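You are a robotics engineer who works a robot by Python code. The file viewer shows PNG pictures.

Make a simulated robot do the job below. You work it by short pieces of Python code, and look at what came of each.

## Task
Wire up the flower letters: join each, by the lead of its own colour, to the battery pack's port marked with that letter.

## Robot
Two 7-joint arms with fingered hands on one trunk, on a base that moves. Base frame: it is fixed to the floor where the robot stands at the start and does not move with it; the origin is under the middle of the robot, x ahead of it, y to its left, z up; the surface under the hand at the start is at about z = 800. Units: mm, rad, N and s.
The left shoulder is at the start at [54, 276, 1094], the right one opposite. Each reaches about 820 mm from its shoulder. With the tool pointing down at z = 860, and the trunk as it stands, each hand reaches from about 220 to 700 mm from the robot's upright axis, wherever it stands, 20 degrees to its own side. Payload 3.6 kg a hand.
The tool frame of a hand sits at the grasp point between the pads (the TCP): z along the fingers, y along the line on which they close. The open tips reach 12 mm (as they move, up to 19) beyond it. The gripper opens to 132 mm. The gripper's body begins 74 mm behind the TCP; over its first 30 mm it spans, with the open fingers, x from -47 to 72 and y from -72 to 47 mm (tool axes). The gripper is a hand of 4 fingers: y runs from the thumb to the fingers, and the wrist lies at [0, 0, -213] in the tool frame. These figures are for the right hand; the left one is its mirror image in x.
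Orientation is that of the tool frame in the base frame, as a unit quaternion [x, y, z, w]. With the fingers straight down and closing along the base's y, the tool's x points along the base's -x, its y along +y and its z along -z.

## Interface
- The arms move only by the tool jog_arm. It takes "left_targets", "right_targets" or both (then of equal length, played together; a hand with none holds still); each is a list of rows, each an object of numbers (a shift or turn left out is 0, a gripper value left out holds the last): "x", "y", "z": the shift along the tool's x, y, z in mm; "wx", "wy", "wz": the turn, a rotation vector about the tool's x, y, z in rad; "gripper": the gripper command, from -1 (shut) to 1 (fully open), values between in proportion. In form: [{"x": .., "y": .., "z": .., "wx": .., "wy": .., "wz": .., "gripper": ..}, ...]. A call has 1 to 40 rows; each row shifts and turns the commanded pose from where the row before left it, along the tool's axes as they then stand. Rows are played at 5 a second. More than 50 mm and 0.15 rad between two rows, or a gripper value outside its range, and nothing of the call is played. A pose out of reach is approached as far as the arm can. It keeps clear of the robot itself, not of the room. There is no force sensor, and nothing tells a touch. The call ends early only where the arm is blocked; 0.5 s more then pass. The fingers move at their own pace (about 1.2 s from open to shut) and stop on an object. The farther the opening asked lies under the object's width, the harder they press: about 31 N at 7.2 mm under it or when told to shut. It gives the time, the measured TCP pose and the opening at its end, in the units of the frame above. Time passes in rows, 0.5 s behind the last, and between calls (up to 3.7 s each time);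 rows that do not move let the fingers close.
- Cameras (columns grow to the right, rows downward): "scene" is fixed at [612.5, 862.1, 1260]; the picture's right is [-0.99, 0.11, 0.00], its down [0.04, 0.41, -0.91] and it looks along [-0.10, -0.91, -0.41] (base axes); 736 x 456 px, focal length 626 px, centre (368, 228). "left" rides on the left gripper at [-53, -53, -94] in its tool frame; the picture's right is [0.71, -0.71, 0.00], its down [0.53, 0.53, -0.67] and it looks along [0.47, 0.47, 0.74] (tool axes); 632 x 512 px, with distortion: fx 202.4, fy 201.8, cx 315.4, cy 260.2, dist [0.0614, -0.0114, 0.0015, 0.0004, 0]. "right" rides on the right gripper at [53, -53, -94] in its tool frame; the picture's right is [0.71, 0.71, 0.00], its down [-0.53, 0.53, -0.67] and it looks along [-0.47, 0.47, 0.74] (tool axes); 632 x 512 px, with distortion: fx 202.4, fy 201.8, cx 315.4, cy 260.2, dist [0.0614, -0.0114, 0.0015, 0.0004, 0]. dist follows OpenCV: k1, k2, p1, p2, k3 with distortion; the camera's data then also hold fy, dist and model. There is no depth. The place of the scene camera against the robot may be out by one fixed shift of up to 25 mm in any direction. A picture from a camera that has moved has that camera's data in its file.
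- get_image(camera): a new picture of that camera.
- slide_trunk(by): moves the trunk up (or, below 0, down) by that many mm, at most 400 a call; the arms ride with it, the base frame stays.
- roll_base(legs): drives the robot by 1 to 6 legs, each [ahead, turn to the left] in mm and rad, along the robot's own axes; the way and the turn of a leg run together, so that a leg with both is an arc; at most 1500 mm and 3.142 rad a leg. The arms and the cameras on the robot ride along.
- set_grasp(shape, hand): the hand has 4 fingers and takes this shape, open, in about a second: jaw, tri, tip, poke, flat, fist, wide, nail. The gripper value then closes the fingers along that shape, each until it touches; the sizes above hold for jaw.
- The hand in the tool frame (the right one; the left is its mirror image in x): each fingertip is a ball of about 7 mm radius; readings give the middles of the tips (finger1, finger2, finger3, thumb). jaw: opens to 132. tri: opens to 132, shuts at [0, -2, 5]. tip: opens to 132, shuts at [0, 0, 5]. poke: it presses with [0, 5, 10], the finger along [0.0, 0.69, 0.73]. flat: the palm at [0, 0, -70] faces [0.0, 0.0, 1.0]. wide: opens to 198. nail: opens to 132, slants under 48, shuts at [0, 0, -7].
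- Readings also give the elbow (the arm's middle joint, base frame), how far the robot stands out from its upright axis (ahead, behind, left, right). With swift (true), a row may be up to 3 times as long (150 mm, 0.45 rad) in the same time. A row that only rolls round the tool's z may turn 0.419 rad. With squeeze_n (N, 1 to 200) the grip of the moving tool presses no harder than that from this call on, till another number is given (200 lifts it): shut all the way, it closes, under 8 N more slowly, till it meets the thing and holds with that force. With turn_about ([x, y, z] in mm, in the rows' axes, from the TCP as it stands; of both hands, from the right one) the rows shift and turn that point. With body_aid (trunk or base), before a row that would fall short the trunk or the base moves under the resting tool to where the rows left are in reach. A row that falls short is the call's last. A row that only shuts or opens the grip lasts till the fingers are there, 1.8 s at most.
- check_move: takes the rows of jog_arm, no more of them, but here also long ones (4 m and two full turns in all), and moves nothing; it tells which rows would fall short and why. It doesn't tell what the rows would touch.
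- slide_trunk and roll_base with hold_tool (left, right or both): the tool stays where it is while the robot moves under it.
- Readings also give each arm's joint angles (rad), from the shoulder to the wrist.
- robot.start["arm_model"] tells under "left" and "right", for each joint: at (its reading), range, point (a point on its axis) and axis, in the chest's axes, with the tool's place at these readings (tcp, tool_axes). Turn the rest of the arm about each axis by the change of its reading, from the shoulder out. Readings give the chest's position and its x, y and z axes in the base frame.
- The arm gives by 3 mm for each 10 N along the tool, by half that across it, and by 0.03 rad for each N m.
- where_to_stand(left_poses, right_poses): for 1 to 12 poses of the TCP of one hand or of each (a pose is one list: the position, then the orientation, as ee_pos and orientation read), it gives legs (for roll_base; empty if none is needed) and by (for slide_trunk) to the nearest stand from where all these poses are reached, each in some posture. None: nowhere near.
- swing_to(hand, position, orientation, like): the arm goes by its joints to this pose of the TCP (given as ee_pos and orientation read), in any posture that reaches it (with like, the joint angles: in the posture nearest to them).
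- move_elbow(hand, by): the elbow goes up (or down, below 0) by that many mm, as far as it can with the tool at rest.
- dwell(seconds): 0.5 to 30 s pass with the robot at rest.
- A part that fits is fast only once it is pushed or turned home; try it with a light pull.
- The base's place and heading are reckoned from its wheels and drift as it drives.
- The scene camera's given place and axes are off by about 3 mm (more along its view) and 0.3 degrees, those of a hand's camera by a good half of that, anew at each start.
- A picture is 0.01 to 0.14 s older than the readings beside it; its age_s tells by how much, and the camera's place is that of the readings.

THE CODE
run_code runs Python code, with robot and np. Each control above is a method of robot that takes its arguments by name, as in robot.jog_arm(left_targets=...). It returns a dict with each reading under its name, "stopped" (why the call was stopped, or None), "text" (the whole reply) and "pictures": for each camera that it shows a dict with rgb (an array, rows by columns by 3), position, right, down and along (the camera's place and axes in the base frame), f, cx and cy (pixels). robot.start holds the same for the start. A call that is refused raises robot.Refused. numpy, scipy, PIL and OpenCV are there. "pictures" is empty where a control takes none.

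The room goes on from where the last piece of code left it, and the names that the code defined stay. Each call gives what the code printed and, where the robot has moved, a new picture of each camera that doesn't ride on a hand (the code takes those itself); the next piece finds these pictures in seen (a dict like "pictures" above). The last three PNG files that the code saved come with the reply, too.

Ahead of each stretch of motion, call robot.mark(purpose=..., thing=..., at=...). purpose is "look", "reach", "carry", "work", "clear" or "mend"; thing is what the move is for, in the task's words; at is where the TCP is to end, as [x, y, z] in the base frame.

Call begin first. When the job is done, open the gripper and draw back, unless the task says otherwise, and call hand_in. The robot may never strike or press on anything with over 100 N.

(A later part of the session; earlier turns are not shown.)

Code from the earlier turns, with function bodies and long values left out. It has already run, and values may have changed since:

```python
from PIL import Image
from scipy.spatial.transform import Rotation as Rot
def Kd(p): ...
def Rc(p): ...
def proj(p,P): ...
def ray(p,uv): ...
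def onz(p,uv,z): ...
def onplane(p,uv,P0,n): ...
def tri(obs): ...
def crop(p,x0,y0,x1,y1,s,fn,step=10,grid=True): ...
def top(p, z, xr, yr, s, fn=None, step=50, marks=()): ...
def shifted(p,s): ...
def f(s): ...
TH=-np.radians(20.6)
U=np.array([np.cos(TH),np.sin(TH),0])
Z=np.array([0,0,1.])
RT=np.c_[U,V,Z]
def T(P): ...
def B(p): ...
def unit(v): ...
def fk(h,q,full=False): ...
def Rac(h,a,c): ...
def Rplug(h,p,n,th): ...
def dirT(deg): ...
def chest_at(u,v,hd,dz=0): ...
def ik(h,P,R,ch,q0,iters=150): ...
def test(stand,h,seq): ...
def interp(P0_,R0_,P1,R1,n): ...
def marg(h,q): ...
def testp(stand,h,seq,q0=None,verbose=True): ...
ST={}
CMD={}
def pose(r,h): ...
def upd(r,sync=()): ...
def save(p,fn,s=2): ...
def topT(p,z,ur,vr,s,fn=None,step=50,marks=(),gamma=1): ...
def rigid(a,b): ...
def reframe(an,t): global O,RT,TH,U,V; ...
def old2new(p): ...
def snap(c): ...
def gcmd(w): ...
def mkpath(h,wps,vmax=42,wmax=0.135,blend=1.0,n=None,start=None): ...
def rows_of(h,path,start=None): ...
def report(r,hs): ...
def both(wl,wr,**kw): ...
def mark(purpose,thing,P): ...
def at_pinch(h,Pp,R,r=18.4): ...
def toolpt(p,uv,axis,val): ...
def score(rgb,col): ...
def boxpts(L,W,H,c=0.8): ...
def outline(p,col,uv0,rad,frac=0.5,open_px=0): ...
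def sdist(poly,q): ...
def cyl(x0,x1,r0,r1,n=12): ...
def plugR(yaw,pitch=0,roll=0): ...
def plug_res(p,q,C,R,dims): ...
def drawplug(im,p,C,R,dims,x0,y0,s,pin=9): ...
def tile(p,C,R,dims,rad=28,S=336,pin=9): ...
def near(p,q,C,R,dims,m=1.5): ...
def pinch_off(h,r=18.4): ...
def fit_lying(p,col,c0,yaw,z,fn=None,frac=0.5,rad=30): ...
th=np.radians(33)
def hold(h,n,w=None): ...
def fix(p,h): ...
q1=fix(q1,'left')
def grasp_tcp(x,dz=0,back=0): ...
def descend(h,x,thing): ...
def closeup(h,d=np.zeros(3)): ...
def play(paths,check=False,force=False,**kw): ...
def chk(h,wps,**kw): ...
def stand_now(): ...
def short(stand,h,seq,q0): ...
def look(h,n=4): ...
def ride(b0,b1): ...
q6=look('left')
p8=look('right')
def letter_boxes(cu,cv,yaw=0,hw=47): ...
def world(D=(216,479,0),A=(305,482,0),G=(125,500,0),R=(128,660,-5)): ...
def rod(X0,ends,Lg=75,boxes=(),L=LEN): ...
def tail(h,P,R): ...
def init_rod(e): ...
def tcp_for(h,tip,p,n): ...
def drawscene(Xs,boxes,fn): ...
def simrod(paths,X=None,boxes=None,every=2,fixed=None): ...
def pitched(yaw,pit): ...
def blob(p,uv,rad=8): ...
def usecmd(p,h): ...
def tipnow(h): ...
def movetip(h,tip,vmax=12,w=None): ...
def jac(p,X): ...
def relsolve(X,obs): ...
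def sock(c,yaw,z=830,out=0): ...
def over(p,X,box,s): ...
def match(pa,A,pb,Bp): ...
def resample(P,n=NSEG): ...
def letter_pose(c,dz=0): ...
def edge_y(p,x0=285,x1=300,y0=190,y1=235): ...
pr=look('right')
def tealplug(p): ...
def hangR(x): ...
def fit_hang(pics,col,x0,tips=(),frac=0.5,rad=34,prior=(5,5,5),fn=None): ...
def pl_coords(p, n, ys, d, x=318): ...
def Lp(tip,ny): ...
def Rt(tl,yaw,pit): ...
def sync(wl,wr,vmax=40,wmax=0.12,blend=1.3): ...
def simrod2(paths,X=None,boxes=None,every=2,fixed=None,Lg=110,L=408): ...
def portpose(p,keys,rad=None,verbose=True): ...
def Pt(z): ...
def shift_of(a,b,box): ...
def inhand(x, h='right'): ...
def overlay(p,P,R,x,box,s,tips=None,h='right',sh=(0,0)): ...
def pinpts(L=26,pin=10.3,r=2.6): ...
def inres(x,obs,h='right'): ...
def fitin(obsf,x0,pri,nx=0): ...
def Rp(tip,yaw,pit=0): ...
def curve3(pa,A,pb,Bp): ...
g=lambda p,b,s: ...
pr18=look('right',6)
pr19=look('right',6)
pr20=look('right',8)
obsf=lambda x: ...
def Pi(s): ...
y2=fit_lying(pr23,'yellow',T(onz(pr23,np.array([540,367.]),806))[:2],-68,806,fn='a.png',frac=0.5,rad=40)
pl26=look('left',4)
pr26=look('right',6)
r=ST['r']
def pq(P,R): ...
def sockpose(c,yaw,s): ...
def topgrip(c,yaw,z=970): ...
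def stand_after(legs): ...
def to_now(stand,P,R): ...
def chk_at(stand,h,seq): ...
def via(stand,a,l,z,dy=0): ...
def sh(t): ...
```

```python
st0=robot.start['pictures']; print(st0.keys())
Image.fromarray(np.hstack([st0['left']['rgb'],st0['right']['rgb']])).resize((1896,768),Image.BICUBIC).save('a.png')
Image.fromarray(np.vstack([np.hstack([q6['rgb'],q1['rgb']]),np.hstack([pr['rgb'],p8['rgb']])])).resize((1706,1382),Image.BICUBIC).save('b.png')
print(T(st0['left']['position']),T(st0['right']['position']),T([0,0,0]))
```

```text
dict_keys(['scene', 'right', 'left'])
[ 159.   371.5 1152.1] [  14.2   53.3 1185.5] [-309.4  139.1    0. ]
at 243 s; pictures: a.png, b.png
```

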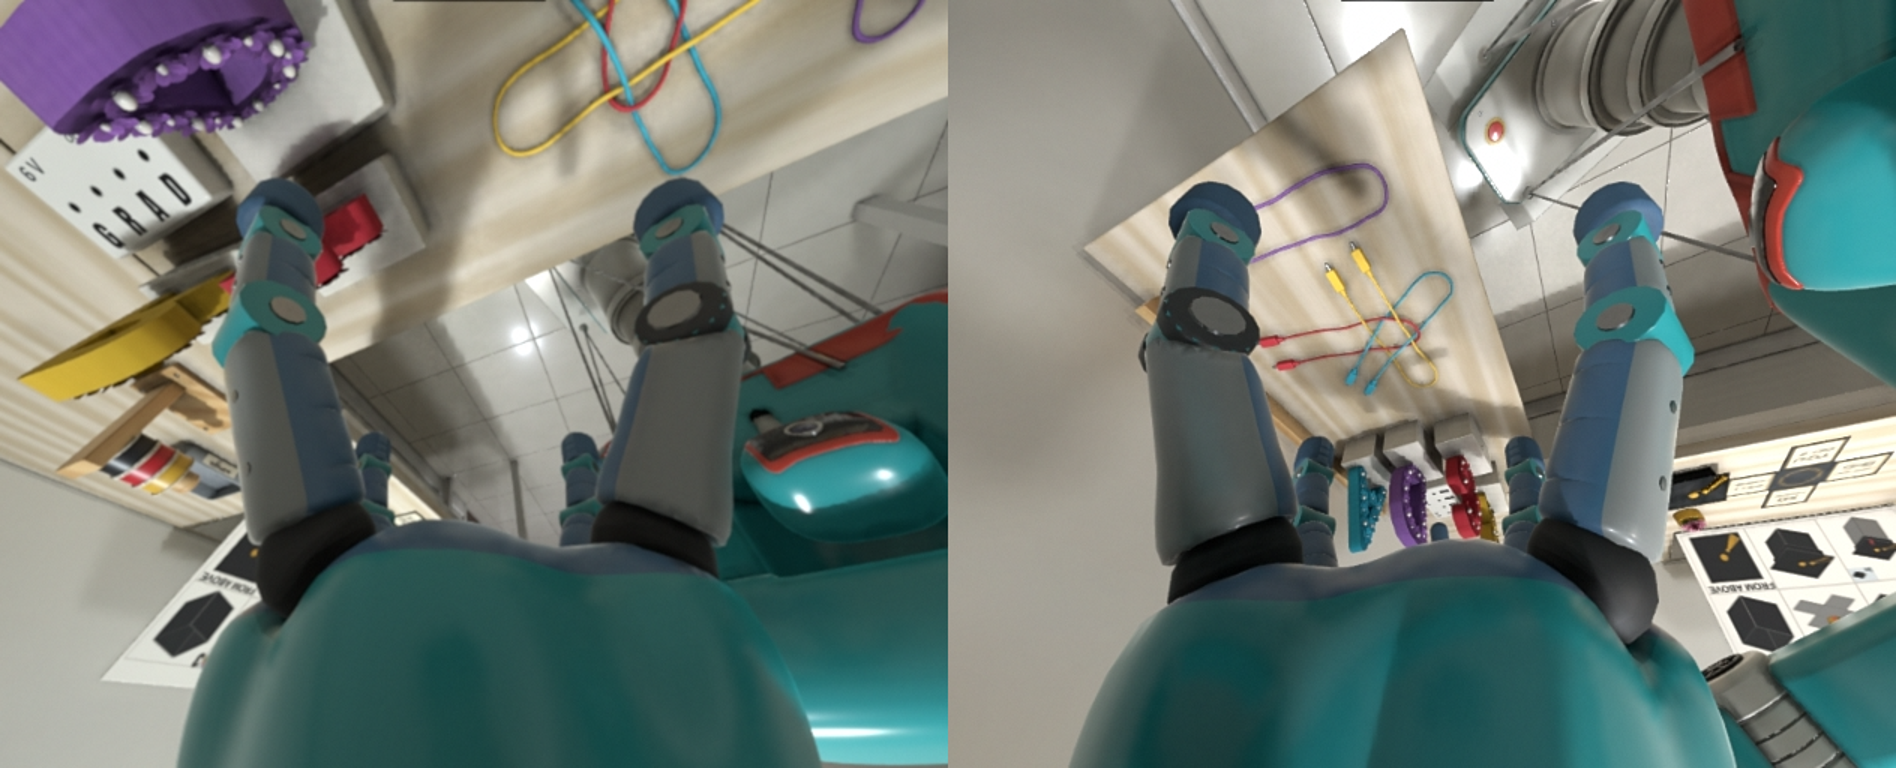

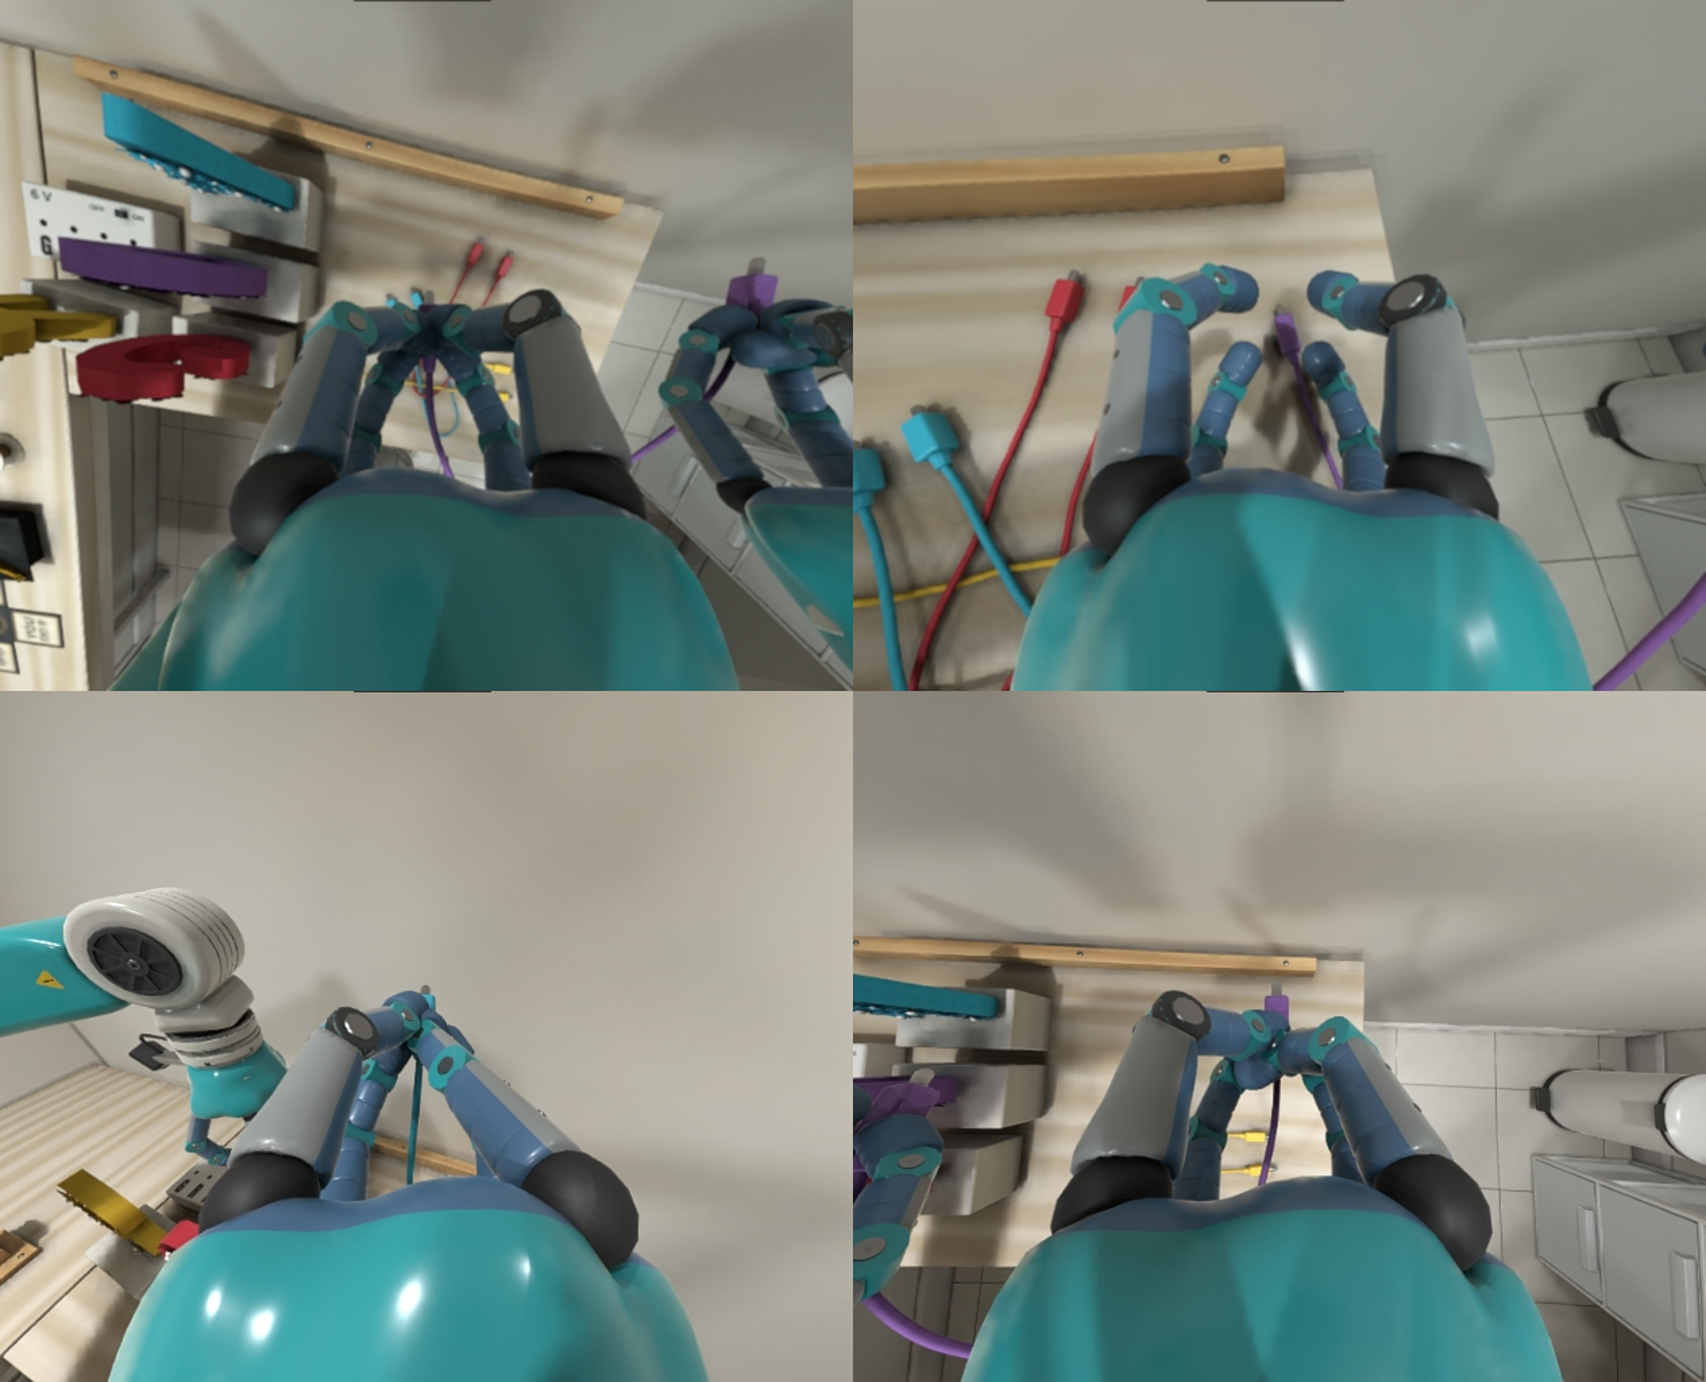

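```python
def asp(d,h):
    q=dict(pl26 if h=='left' else pr26); q.update({k:(np.array(d[k]) if k in('position','right','down','along') else d[k]) for k in ('rgb','position','right','down','along')}); return q
sl,sr=asp(st0['left'],'left'),asp(st0['right'],'right')
for nm,p,uv,z in [('edge',sr,(485,307),800),('edge',sr,(631,263),800),('edge',q6,(52,293),800),('edge',q6,(65,511),800),('leg foot',sl,(343,307),0),('main leg',sl,(572,140),0),('box',sr,(487,318),800),('box',sr,(518,330),800)]:
    print(nm,T(onz(p,np.array(uv,float),z)).round())
for z in (200,300,400): print(z,[onz(sr,np.array(uv,float),z).round() for uv in [(343,88),(380,150),(372,20)]])
Image.fromarray(np.hstack([topT(sl,0,(-1300,300),(-300,1300),0.5,None,step=200),topT(sr,800,(-1300,300),(-300,1300),0.5,None,step=200)])).save('a.png')
crop(sl,200,140,440,380,5,'b.png',20)
```

```text
edge [-251.  757.  800.]
edge [-539.  679.  800.]
edge [ -2. 741. 800.]
edge [-612.  745.  800.]
leg foot [-1447.   783.     0.]
main leg [-563. -641.    0.]
box [-262.  827.  800.]
box [-361.  947.  800.]
200 [array([227., -98., 200.]), array([242., 170., 200.]), array([  67., -154.,  200.])]
300 [array([ 231., -108.,  300.]), array([244., 133., 300.]), array([  88., -159.,  300.])]
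400 [array([ 236., -118.,  400.]), array([247.,  96., 400.]), array([ 108., -163.,  400.])]
at 243 s; pictures: a.png, b.png
```

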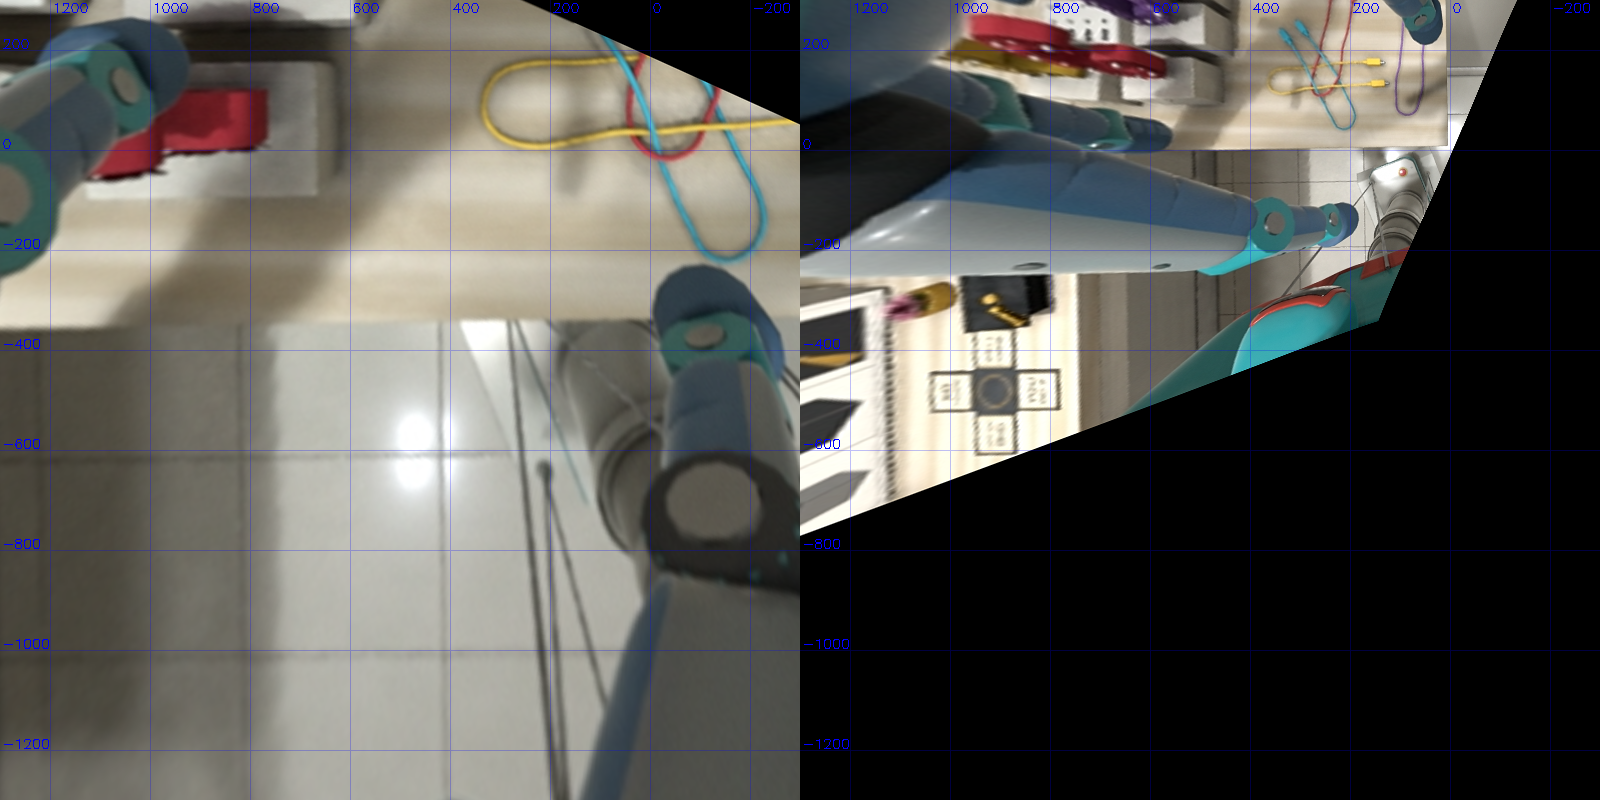

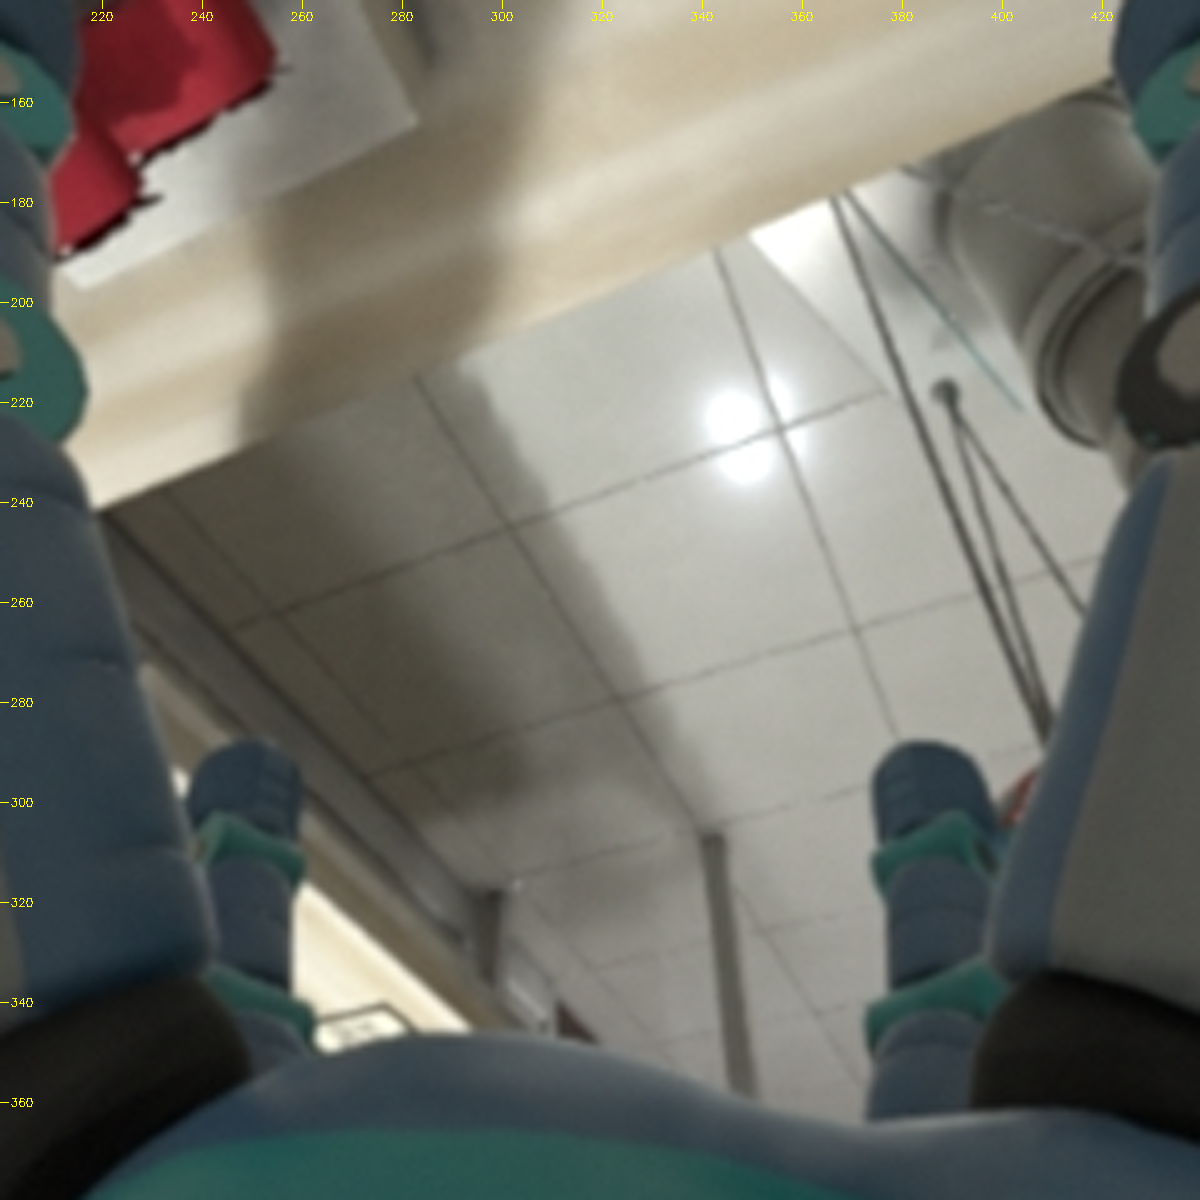

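```python
xa=fit_lying(pr26,'yellow',y2[:2],-68,806,fn='a.png',frac=0.6); xb=fit_lying(usecmd(pr26,'right'),'yellow',y2[:2],-68,806,frac=0.6); print(xa,xb)
x=(xb[0],xb[1],-64); R=Rplug('right',dirT(-64),Z,th); P=grasp_tcp(x,4,1.0)
PLc,RLc=CMD['left']; PLc=PLc+Z*2
mark('clear','letter A',PLc+Z*80)
r=play({'left':[(PLc,RLc,44),(PLc,RLc,72)]})
mark('reach','yellow lead, plug for the letter',P)
wl=[(PLc+Z*55-U*2,RLc,72),(B([325,480,1018]),RLc,66)]
wr=[(P+Z*14,R,35),(P,R,35,8)]
paths={'left':mkpath('left',wl,vmax=22),'right':mkpath('right',wr,vmax=10)}
r=play(paths); report(r,['left','right'])
```

```text
[229.2 169.7 -67.8] [226.6 171.  -67.8]
left tcp [343.3 486.8 936.7] err [-1.3 -0.7  0.2] rot [ 2. -0. -4.] gap 72.3 q [ 1.55  0.86 -1.19  1.16 -1.53  1.68  1.52] el [ 110.  657. 1116.]
left tcp [ 325.4  478.8 1018.6] err [ 0.4 -1.2  0.6] rot [ 2. -0. -4.] gap 58.6 q [ 1.68  0.89 -1.15  1.18 -1.46  1.83  1.57] el [ 103.  653. 1156.]
right tcp [223.2 179.5 828.2] err [0.6 0.4 0.9] rot [-6.  0.  5.] gap 34.3 q [ 1.74 -0.01 -1.81  1.16  1.2  -1.88 -1.43] el [  51.   98. 1078.]
left tcp [ 325.4  478.8 1018.6] err [ 0.4 -1.2  0.6] rot [ 2. -0. -4.] gap 58.6 q [ 1.68  0.89 -1.15  1.18 -1.46  1.83  1.57] el [ 103.  653. 1156.]
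right tcp [223.2 179.5 828.2] err [0.6 0.4 0.9] rot [-6.  0.  5.] gap 34.3 q [ 1.74 -0.01 -1.81  1.16  1.2  -1.88 -1.43] el [  51.   98. 1078.]
at 246 s; pictures: scene, a.png
```

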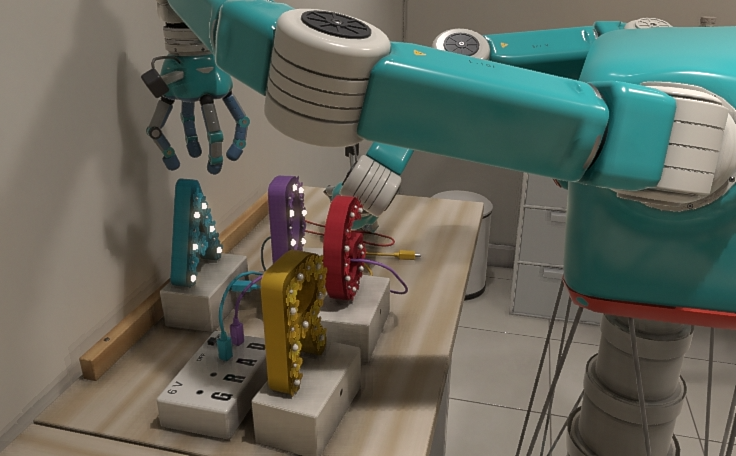

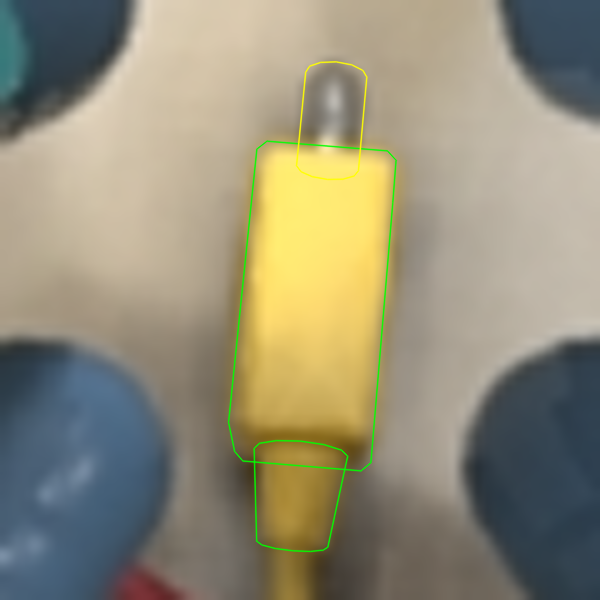

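```python
pl27=look('left',4); pr27=look('right',6)
Image.fromarray(np.hstack([crop(p,278,200,352,330,8,'x.png',5) for p in (pr18,pr27)])).save('x.png'); save(pl27,'a.png')
print(fit_lying(usecmd(pr27,'right'),'yellow',xb[:2],-68,806,frac=0.6),T(pr27['tcp'][0]))
```

```text
[228.4 171.2 -68. ] [223.3 178.6 828.7]
at 246 s; pictures: x.png, a.png
```

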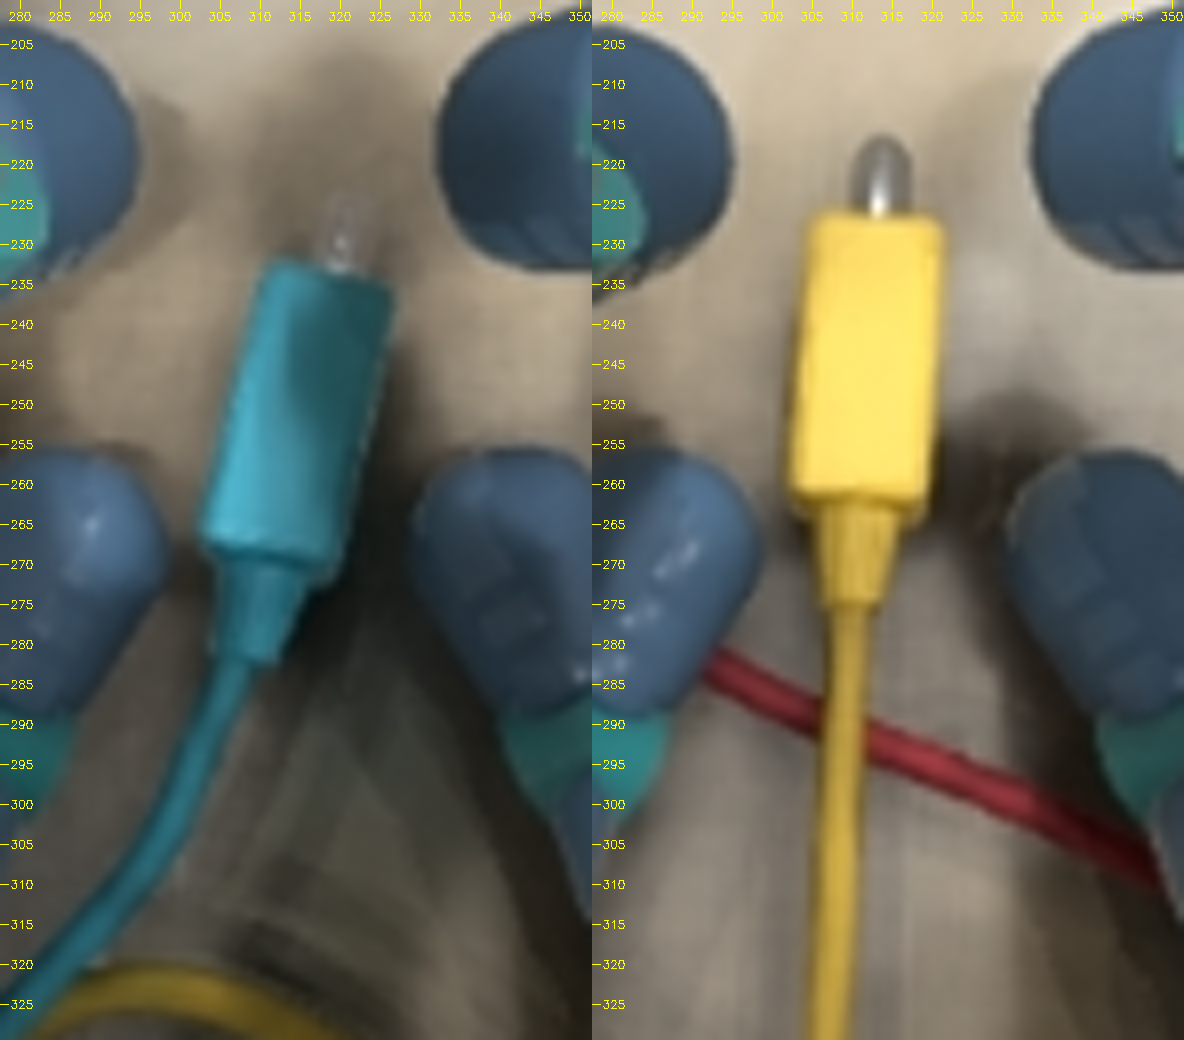

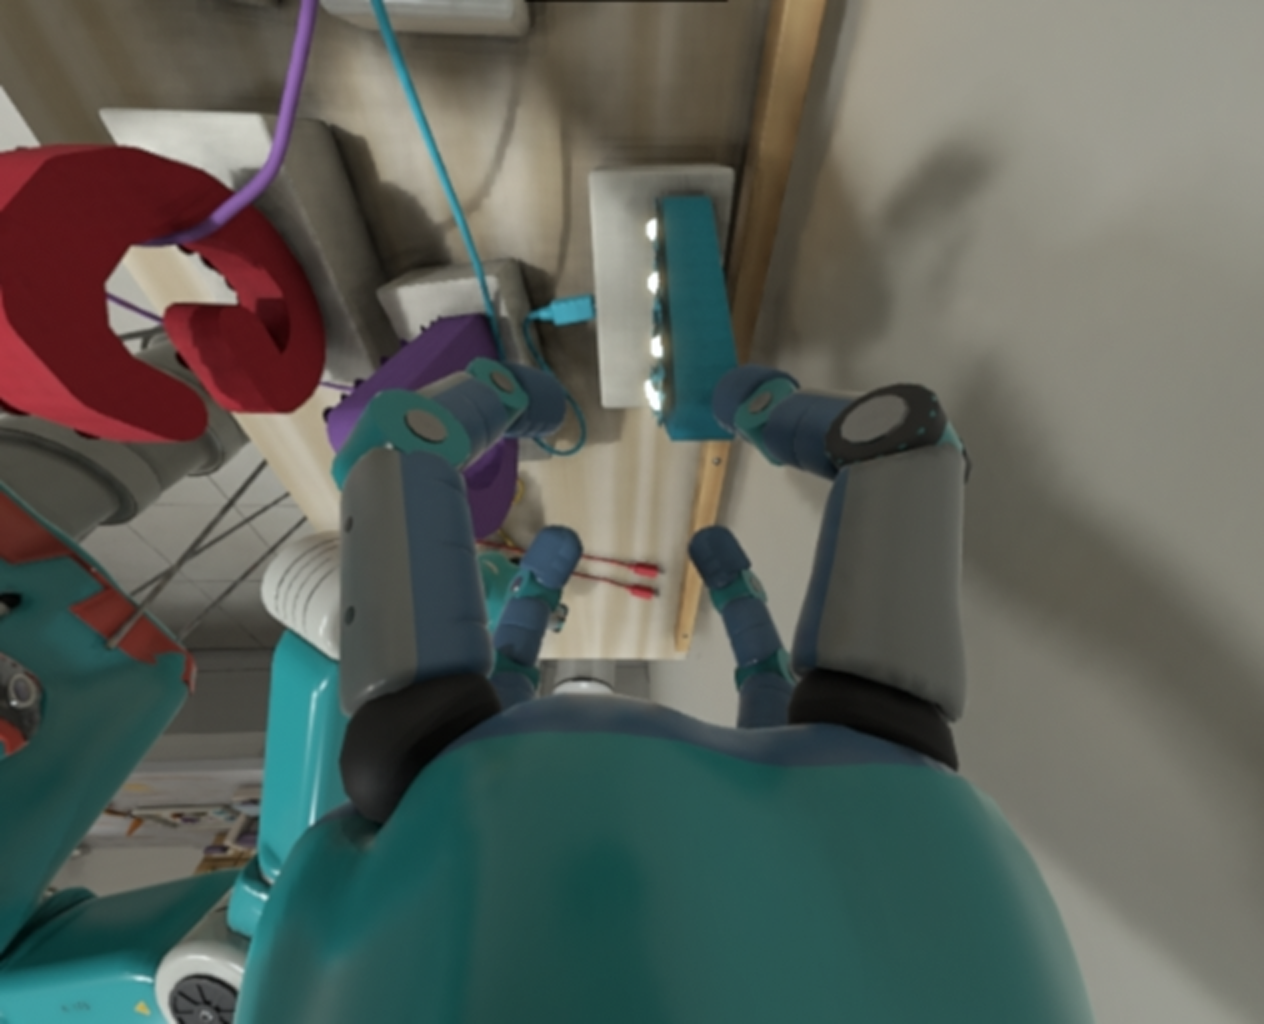

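```python
P,R=CMD['right']; d=dirT(-64)*2.4+dirT(26)*1.2
mark('reach','yellow lead, plug for the letter',P+d-Z*4)
r=play({'right':[(P+d*0.7-Z*0.8,R,35),(P+d-Z*2.3,R,30),(P+d-Z*3.5,R,26),(P+d-Z*4,R,22),(P+d-Z*4,R,6),(P+d-Z*4,R,6)]}); report(r,['right']); print(r['right_fingertips'])
pr28=look('right',6)
Image.fromarray(np.hstack([crop(p,278,200,352,330,8,'x.png',5) for p in (pr19,pr28)])).save('x.png')
for nm,uv in [('A FL',(294,86.5)),('A BL',(367,84.5)),('A FR',(301,203))]: print(nm,T(onz(pl27,np.array(uv,float),853.5)).round(1))
```

```text
right tcp [225.4 177.1 823.5] err [ 0.6 -0.3  0.2] rot [-6.  0.  5.] gap 22.4 q [ 1.73 -0.01 -1.81  1.14  1.2  -1.87 -1.44] el [  51.   97. 1076.]
right tcp [225.4 177.1 823.5] err [ 0.6 -0.3  0.2] rot [-6.  0.  5.] gap 22.4 q [ 1.73 -0.01 -1.81  1.14  1.2  -1.87 -1.44] el [  51.   97. 1076.]
[[2.2, 0.2, -4.5], [-0.1, 14.4, 3.9], [-6.6, 0.2, -1.2], [-0.2, -7.0, -0.7]]
A FL [301.6 543.7 853.5]
A BL [370.9 545.3 853.5]
A FR [303.2 426.1 853.5]
at 254 s; pictures: scene, x.png
```

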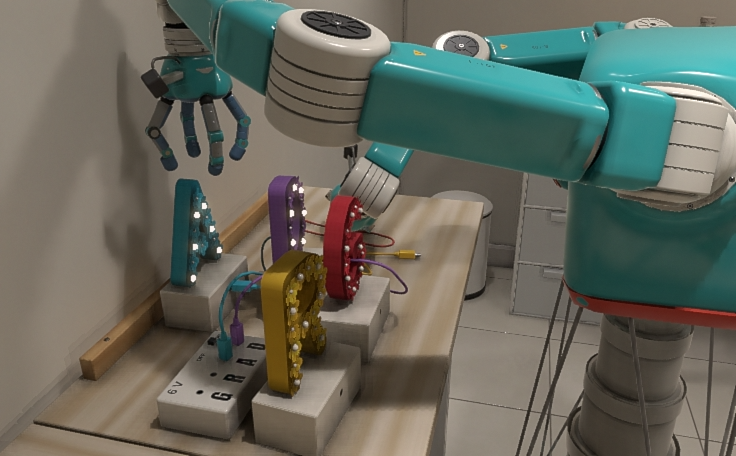

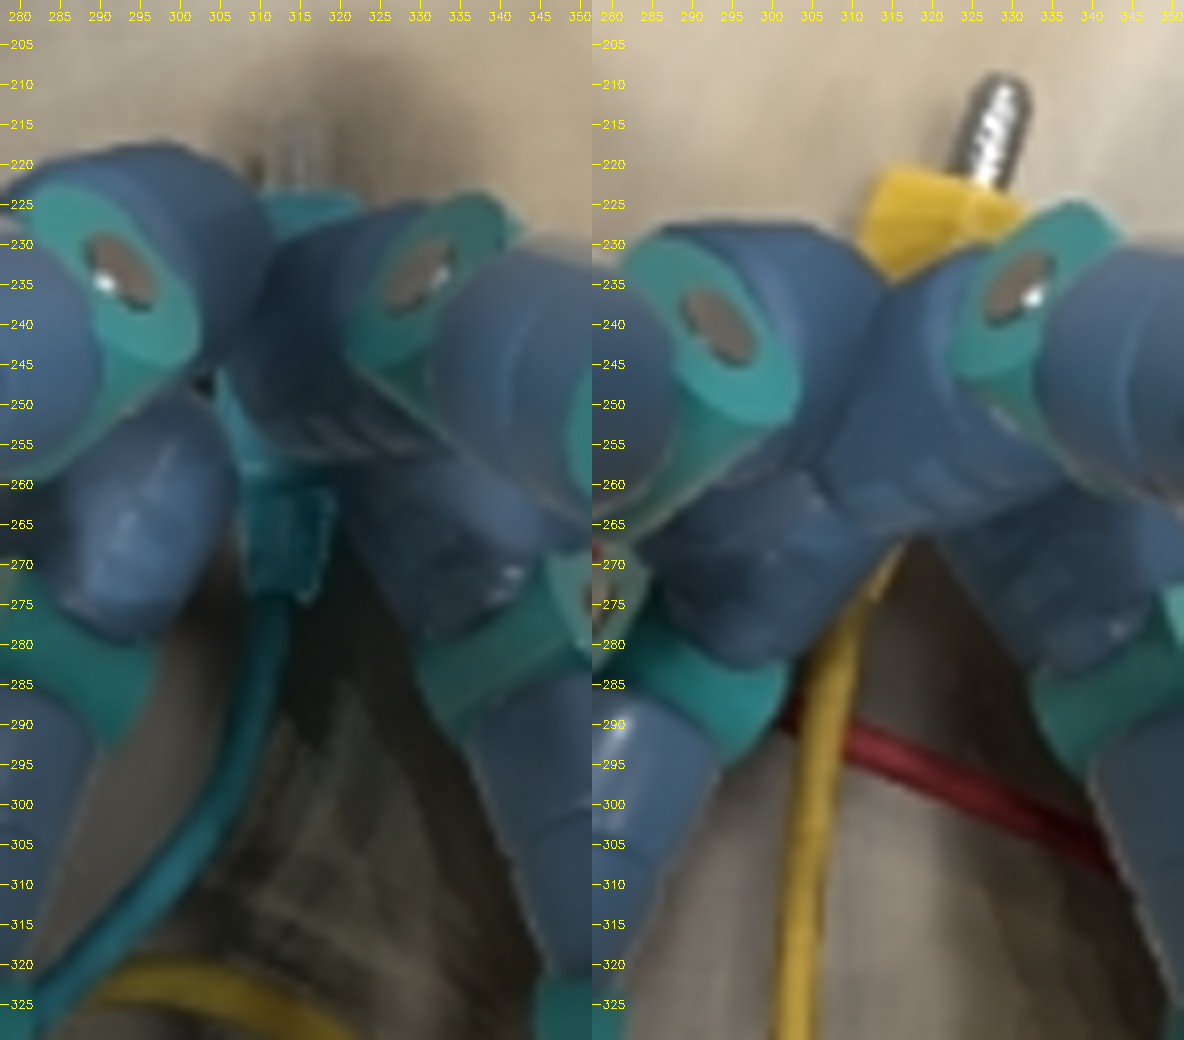

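```python
P,R=CMD['right']; R40=Rplug('right',dirT(-66),Z,np.radians(41))
print(chk('right',[(P+Z*4.5,R40)]))
mark('mend','yellow plug, missed pinch',P+Z*4.5)
r=play({'right':[(P+Z*1.5,R,24),(P+Z*4,interp(P,R,P,R40,2)[0][1],35),(P+Z*5,R40,35),(P+Z*5,R40,35)]}); report(r,['right']); print(r['right_fingertips'])
```

```text
every row is in reach
right tcp [225.1 178.3 829.9] err [0.3 0.9 1.6] rot [2. 1. 5.] gap 35.1 q [ 1.75  0.07 -1.75  1.19  1.28 -1.81 -1.43] el [  59.   79. 1087.]
right tcp [225.1 178.3 829.9] err [0.3 0.9 1.6] rot [2. 1. 5.] gap 35.1 q [ 1.75  0.07 -1.75  1.19  1.28 -1.81 -1.43] el [  59.   79. 1087.]
[[23.1, 0.5, 5.2], [0.1, 25.1, 5.2], [-24.9, 0.4, 5.6], [-0.5, -24.3, 5.8]]
at 257 s; pictures: scene
```

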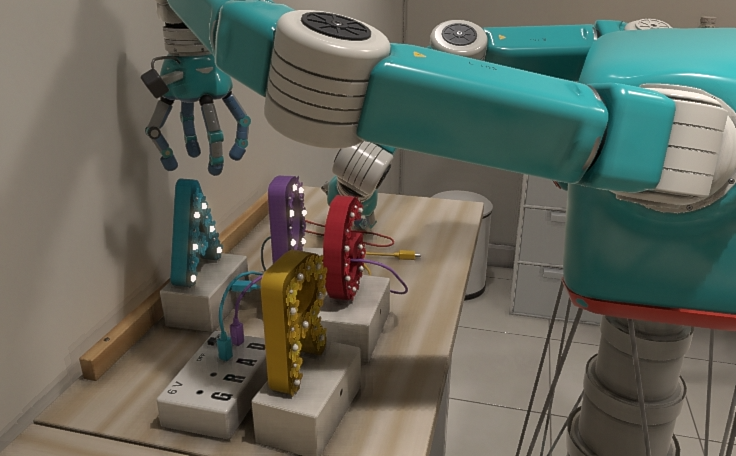

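```python
pr29=look('right',6)
Image.fromarray(np.hstack([crop(p,268,200,362,330,8,'x.png',5) for p in (pr27,pr29)])).save('x.png')
xc=fit_lying(usecmd(pr29,'right'),'yellow',xb[:2],-75,806,frac=0.6,fn='a.png'); print(xc,T(pr29['tcp'][0]),T(CMD['right'][0]))
```

```text
[232.  171.2 -67.6] [225.9 176.  831.1] [224.8 177.5 828.3]
at 257 s; pictures: x.png, a.png
```

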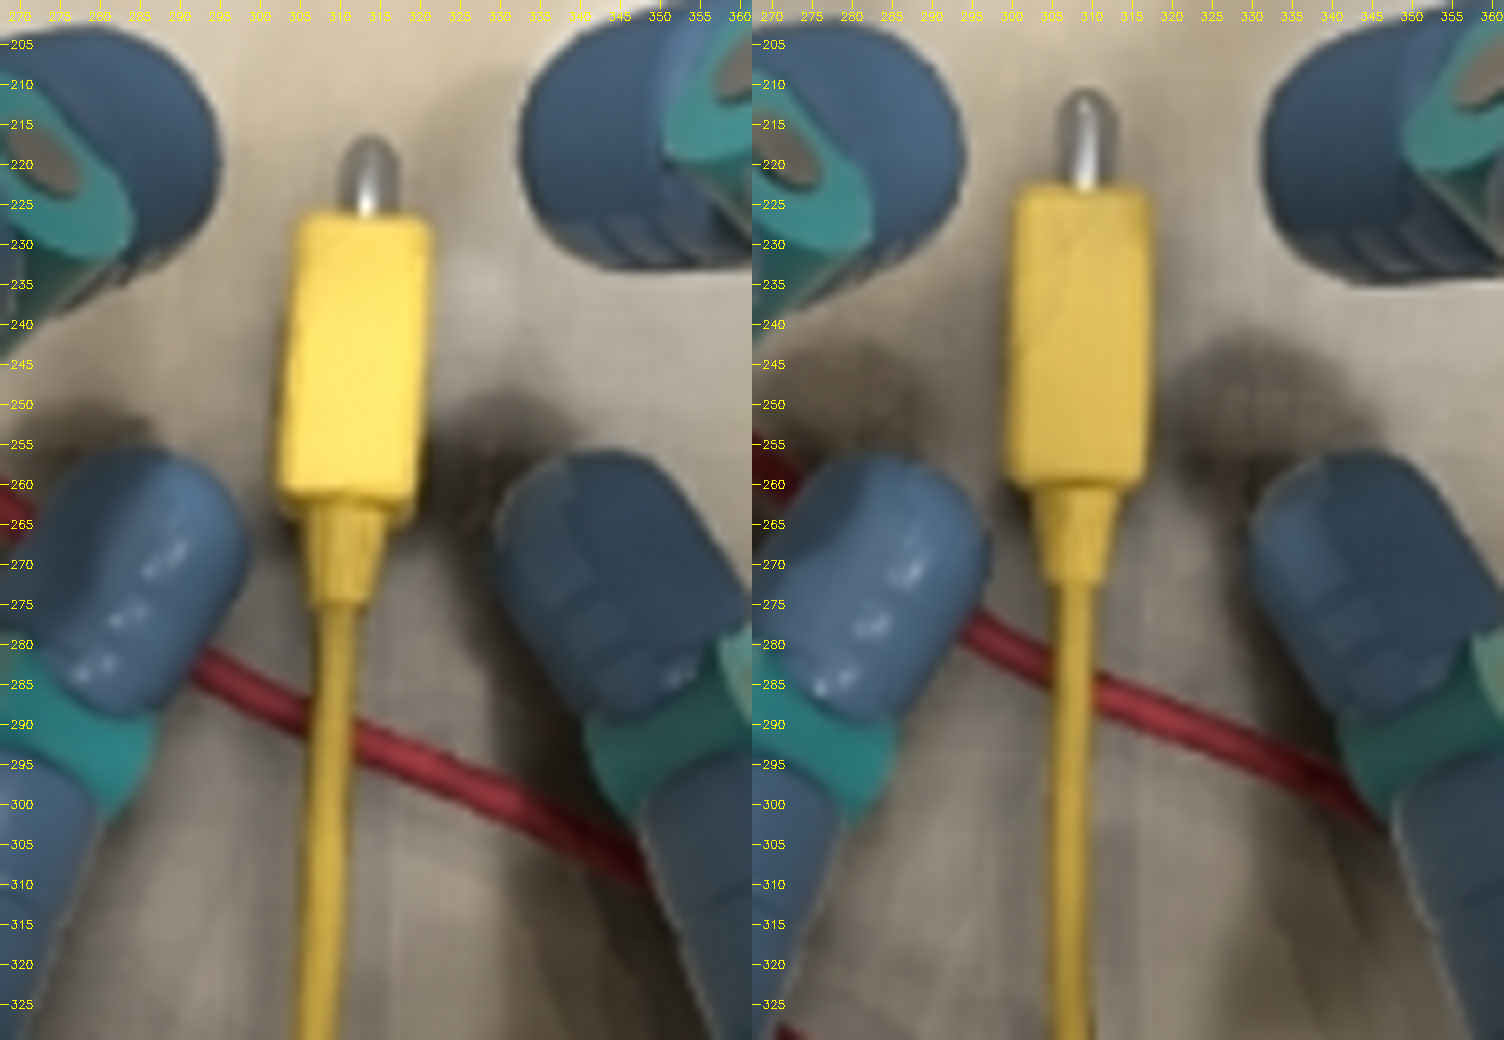

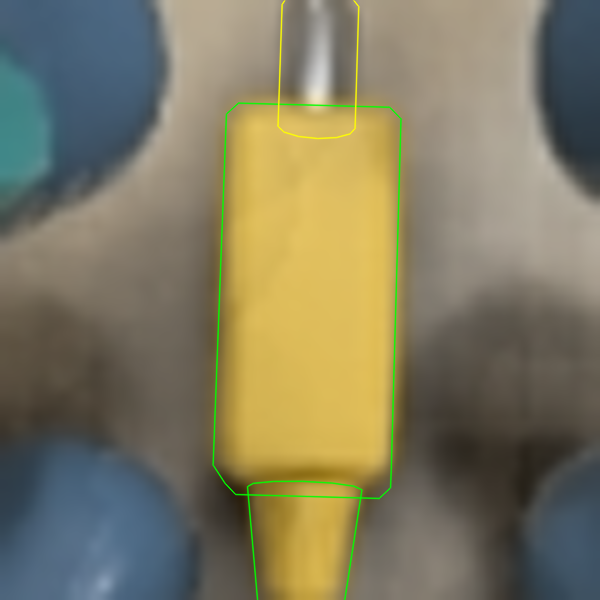

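```python
th2=np.radians(41); hd=-67; R=Rplug('right',dirT(hd),Z,th2); c=B([xc[0],xc[1],0])-dirT(hd)*3.8
seq=[(826.5,35),(824,35),(823,34),(821.8,30),(820.7,26),(820,22),(819.5,18),(819.2,14),(819.0,10),(819.2,6)]
P0=CMD['right'][0]; path=[(np.r_[(P0[:2]+c[:2])/2,827.6],R,35)]+[(c+Z*z,R,w) for z,w in seq]
mark('mend','yellow plug, missed pinch',path[-1][0])
r=play({'right':path}); report(r,['right']); print(r['right_fingertips'])
```

```text
right tcp [229.9 176.3 820.7] err [-0.7  1.6  1.5] rot [ 0. -2.  6.] gap 7.4 q [ 1.73  0.05 -1.76  1.14  1.27 -1.8  -1.44] el [  59.   83. 1080.]
right tcp [229.9 176.3 820.7] err [-0.7  1.6  1.5] rot [ 0. -2.  6.] gap 7.4 q [ 1.73  0.05 -1.76  1.14  1.27 -1.8  -1.44] el [  59.   83. 1080.]
[[-14.5, -0.3, -11.6], [0.4, 11.4, 4.0], [-15.9, 0.5, 6.3], [0.1, 0.0, 0.2]]
at 262 s; pictures: scene
```

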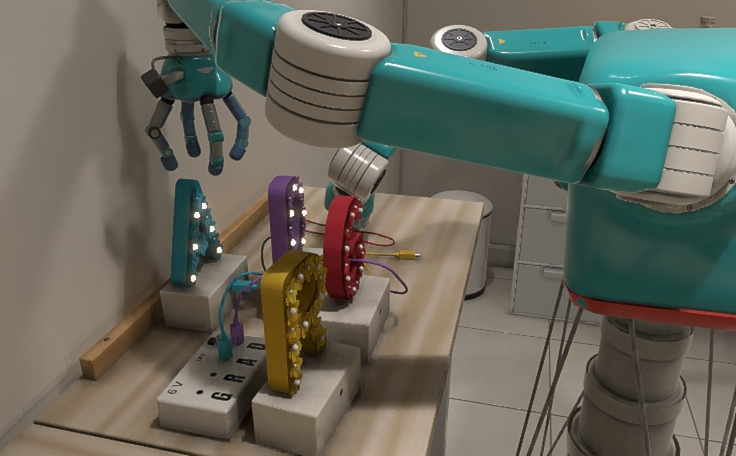

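```python
pr30=look('right',6)
Image.fromarray(np.hstack([crop(p,268,200,362,330,8,'x.png',5) for p in (pr20,pr30)])).save('x.png')
r_=robot.get_image(camera='right'); print({k:v for k,v in r_.items() if k not in('pictures',)})
```

```text
{'stopped': None, 'text': 'taken', 'taken': ''}
at 262 s; pictures: x.png
```

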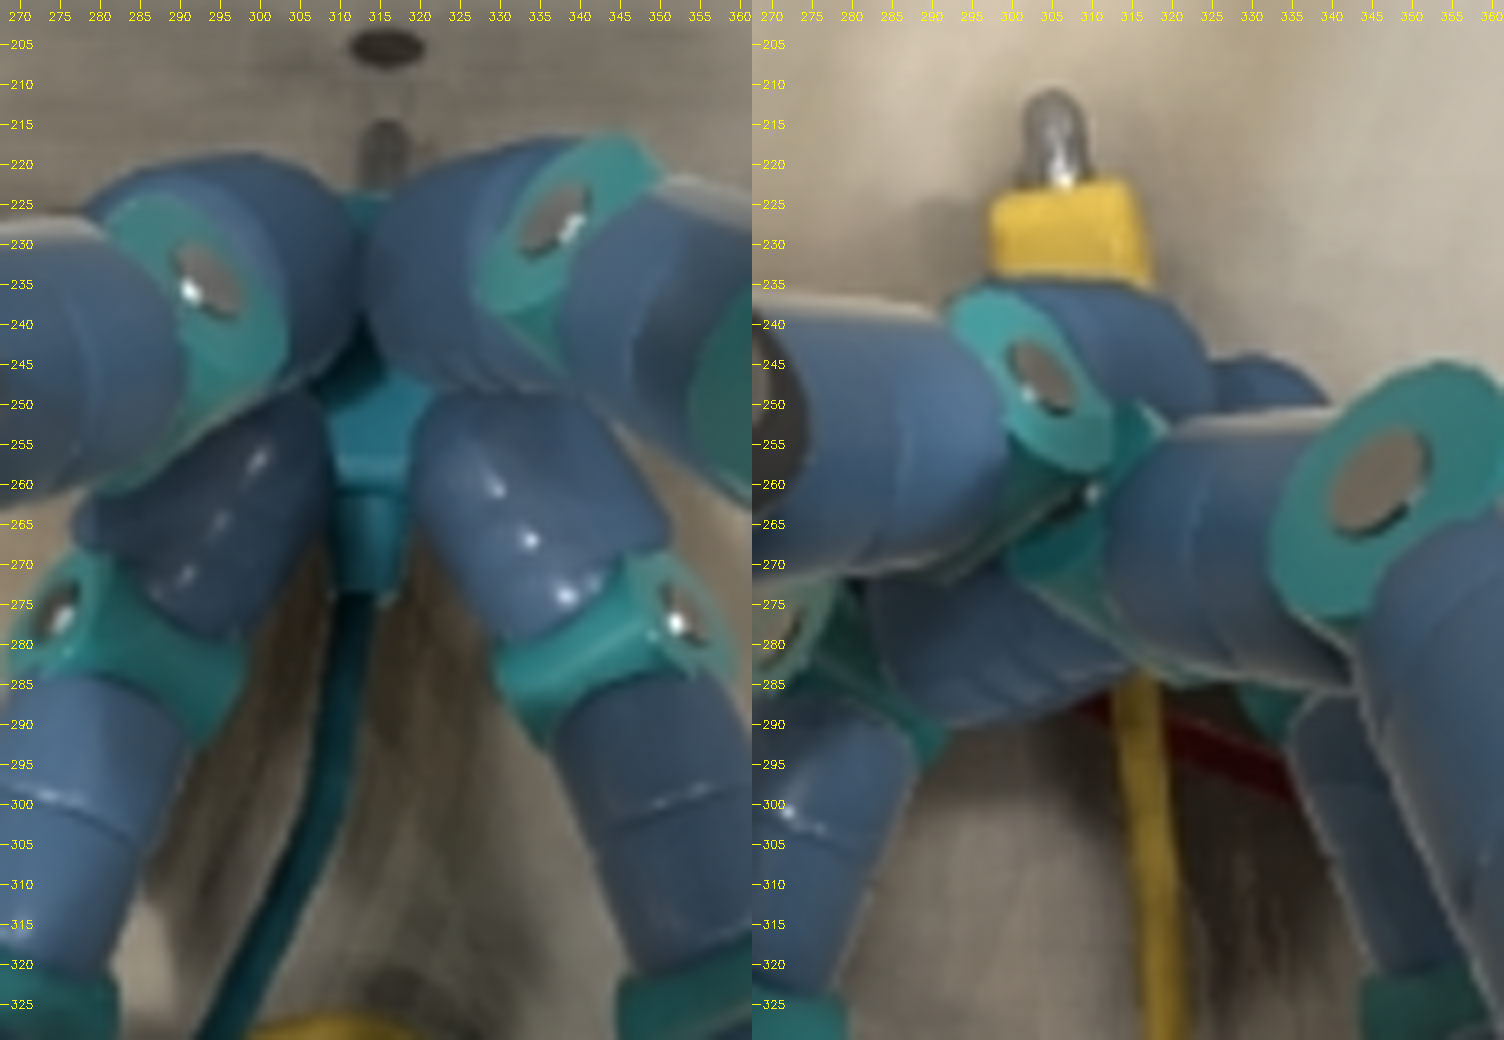

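```python
t=tipnow('right'); print(t)
wr=[Rp((238,150,858),-58,-12)+(None,12),Rp((240,172,985),-25,-44)]
mark('carry','yellow lead',wr[-1][0])
r=play({'right':mkpath('right',wr,vmax=20,wmax=0.13)}); report(r,['right']); print(r['right_fingertips'])
```

```text
[241.1 149.7 800.2]
NOT PLAYED: right hand would fall short: row 6, 7, 8, 9, 10, 11, 12 (row 6: the arm would meet the robot's body; short by 15.0 mm and 0.105 rad; the last pose is in reach with the trunk moved by -50.0 mm; with body_aid the robot looks for a place from which the rows are in reach)
right fingertips at the last pose, as now bent (base frame): [[504.0, -134.0, 963.0], [501.0, -158.0, 969.0], [516.0, -146.0, 965.0], [502.0, -148.0, 975.0]]
Traceback (most recent call last):
  File "code165", line 4, in <module>
    r=play({'right':mkpath('right',wr,vmax=20,wmax=0.13)}); report(r,['right']); print(r['right_fingertips'])
  File "code28", line 11, in play
    print('NOT PLAYED:',c['text']); raise RuntimeError('short')
                                    ^^^^^^^^^^^^^^^^^^^^^^^^^^^
RuntimeError: short
at 262 s; pictures: scene
```

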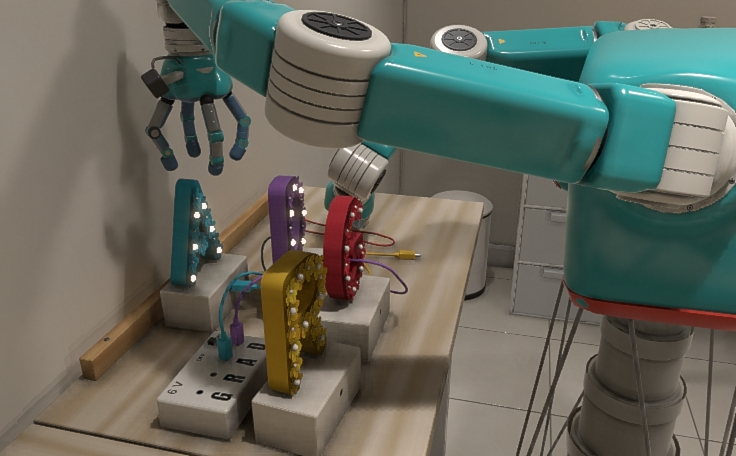

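```python
pl31=look('left',4); pr31=look('right',4); ps31=look('scene',2)
crop(pl31,200,220,380,360,6,'a.png',10); crop(pr31,268,200,362,330,6,'b.png',5); crop(ps31,250,100,470,310,5,'c.png',10)
```

```text
at 262 s; pictures: a.png, b.png, c.png
```

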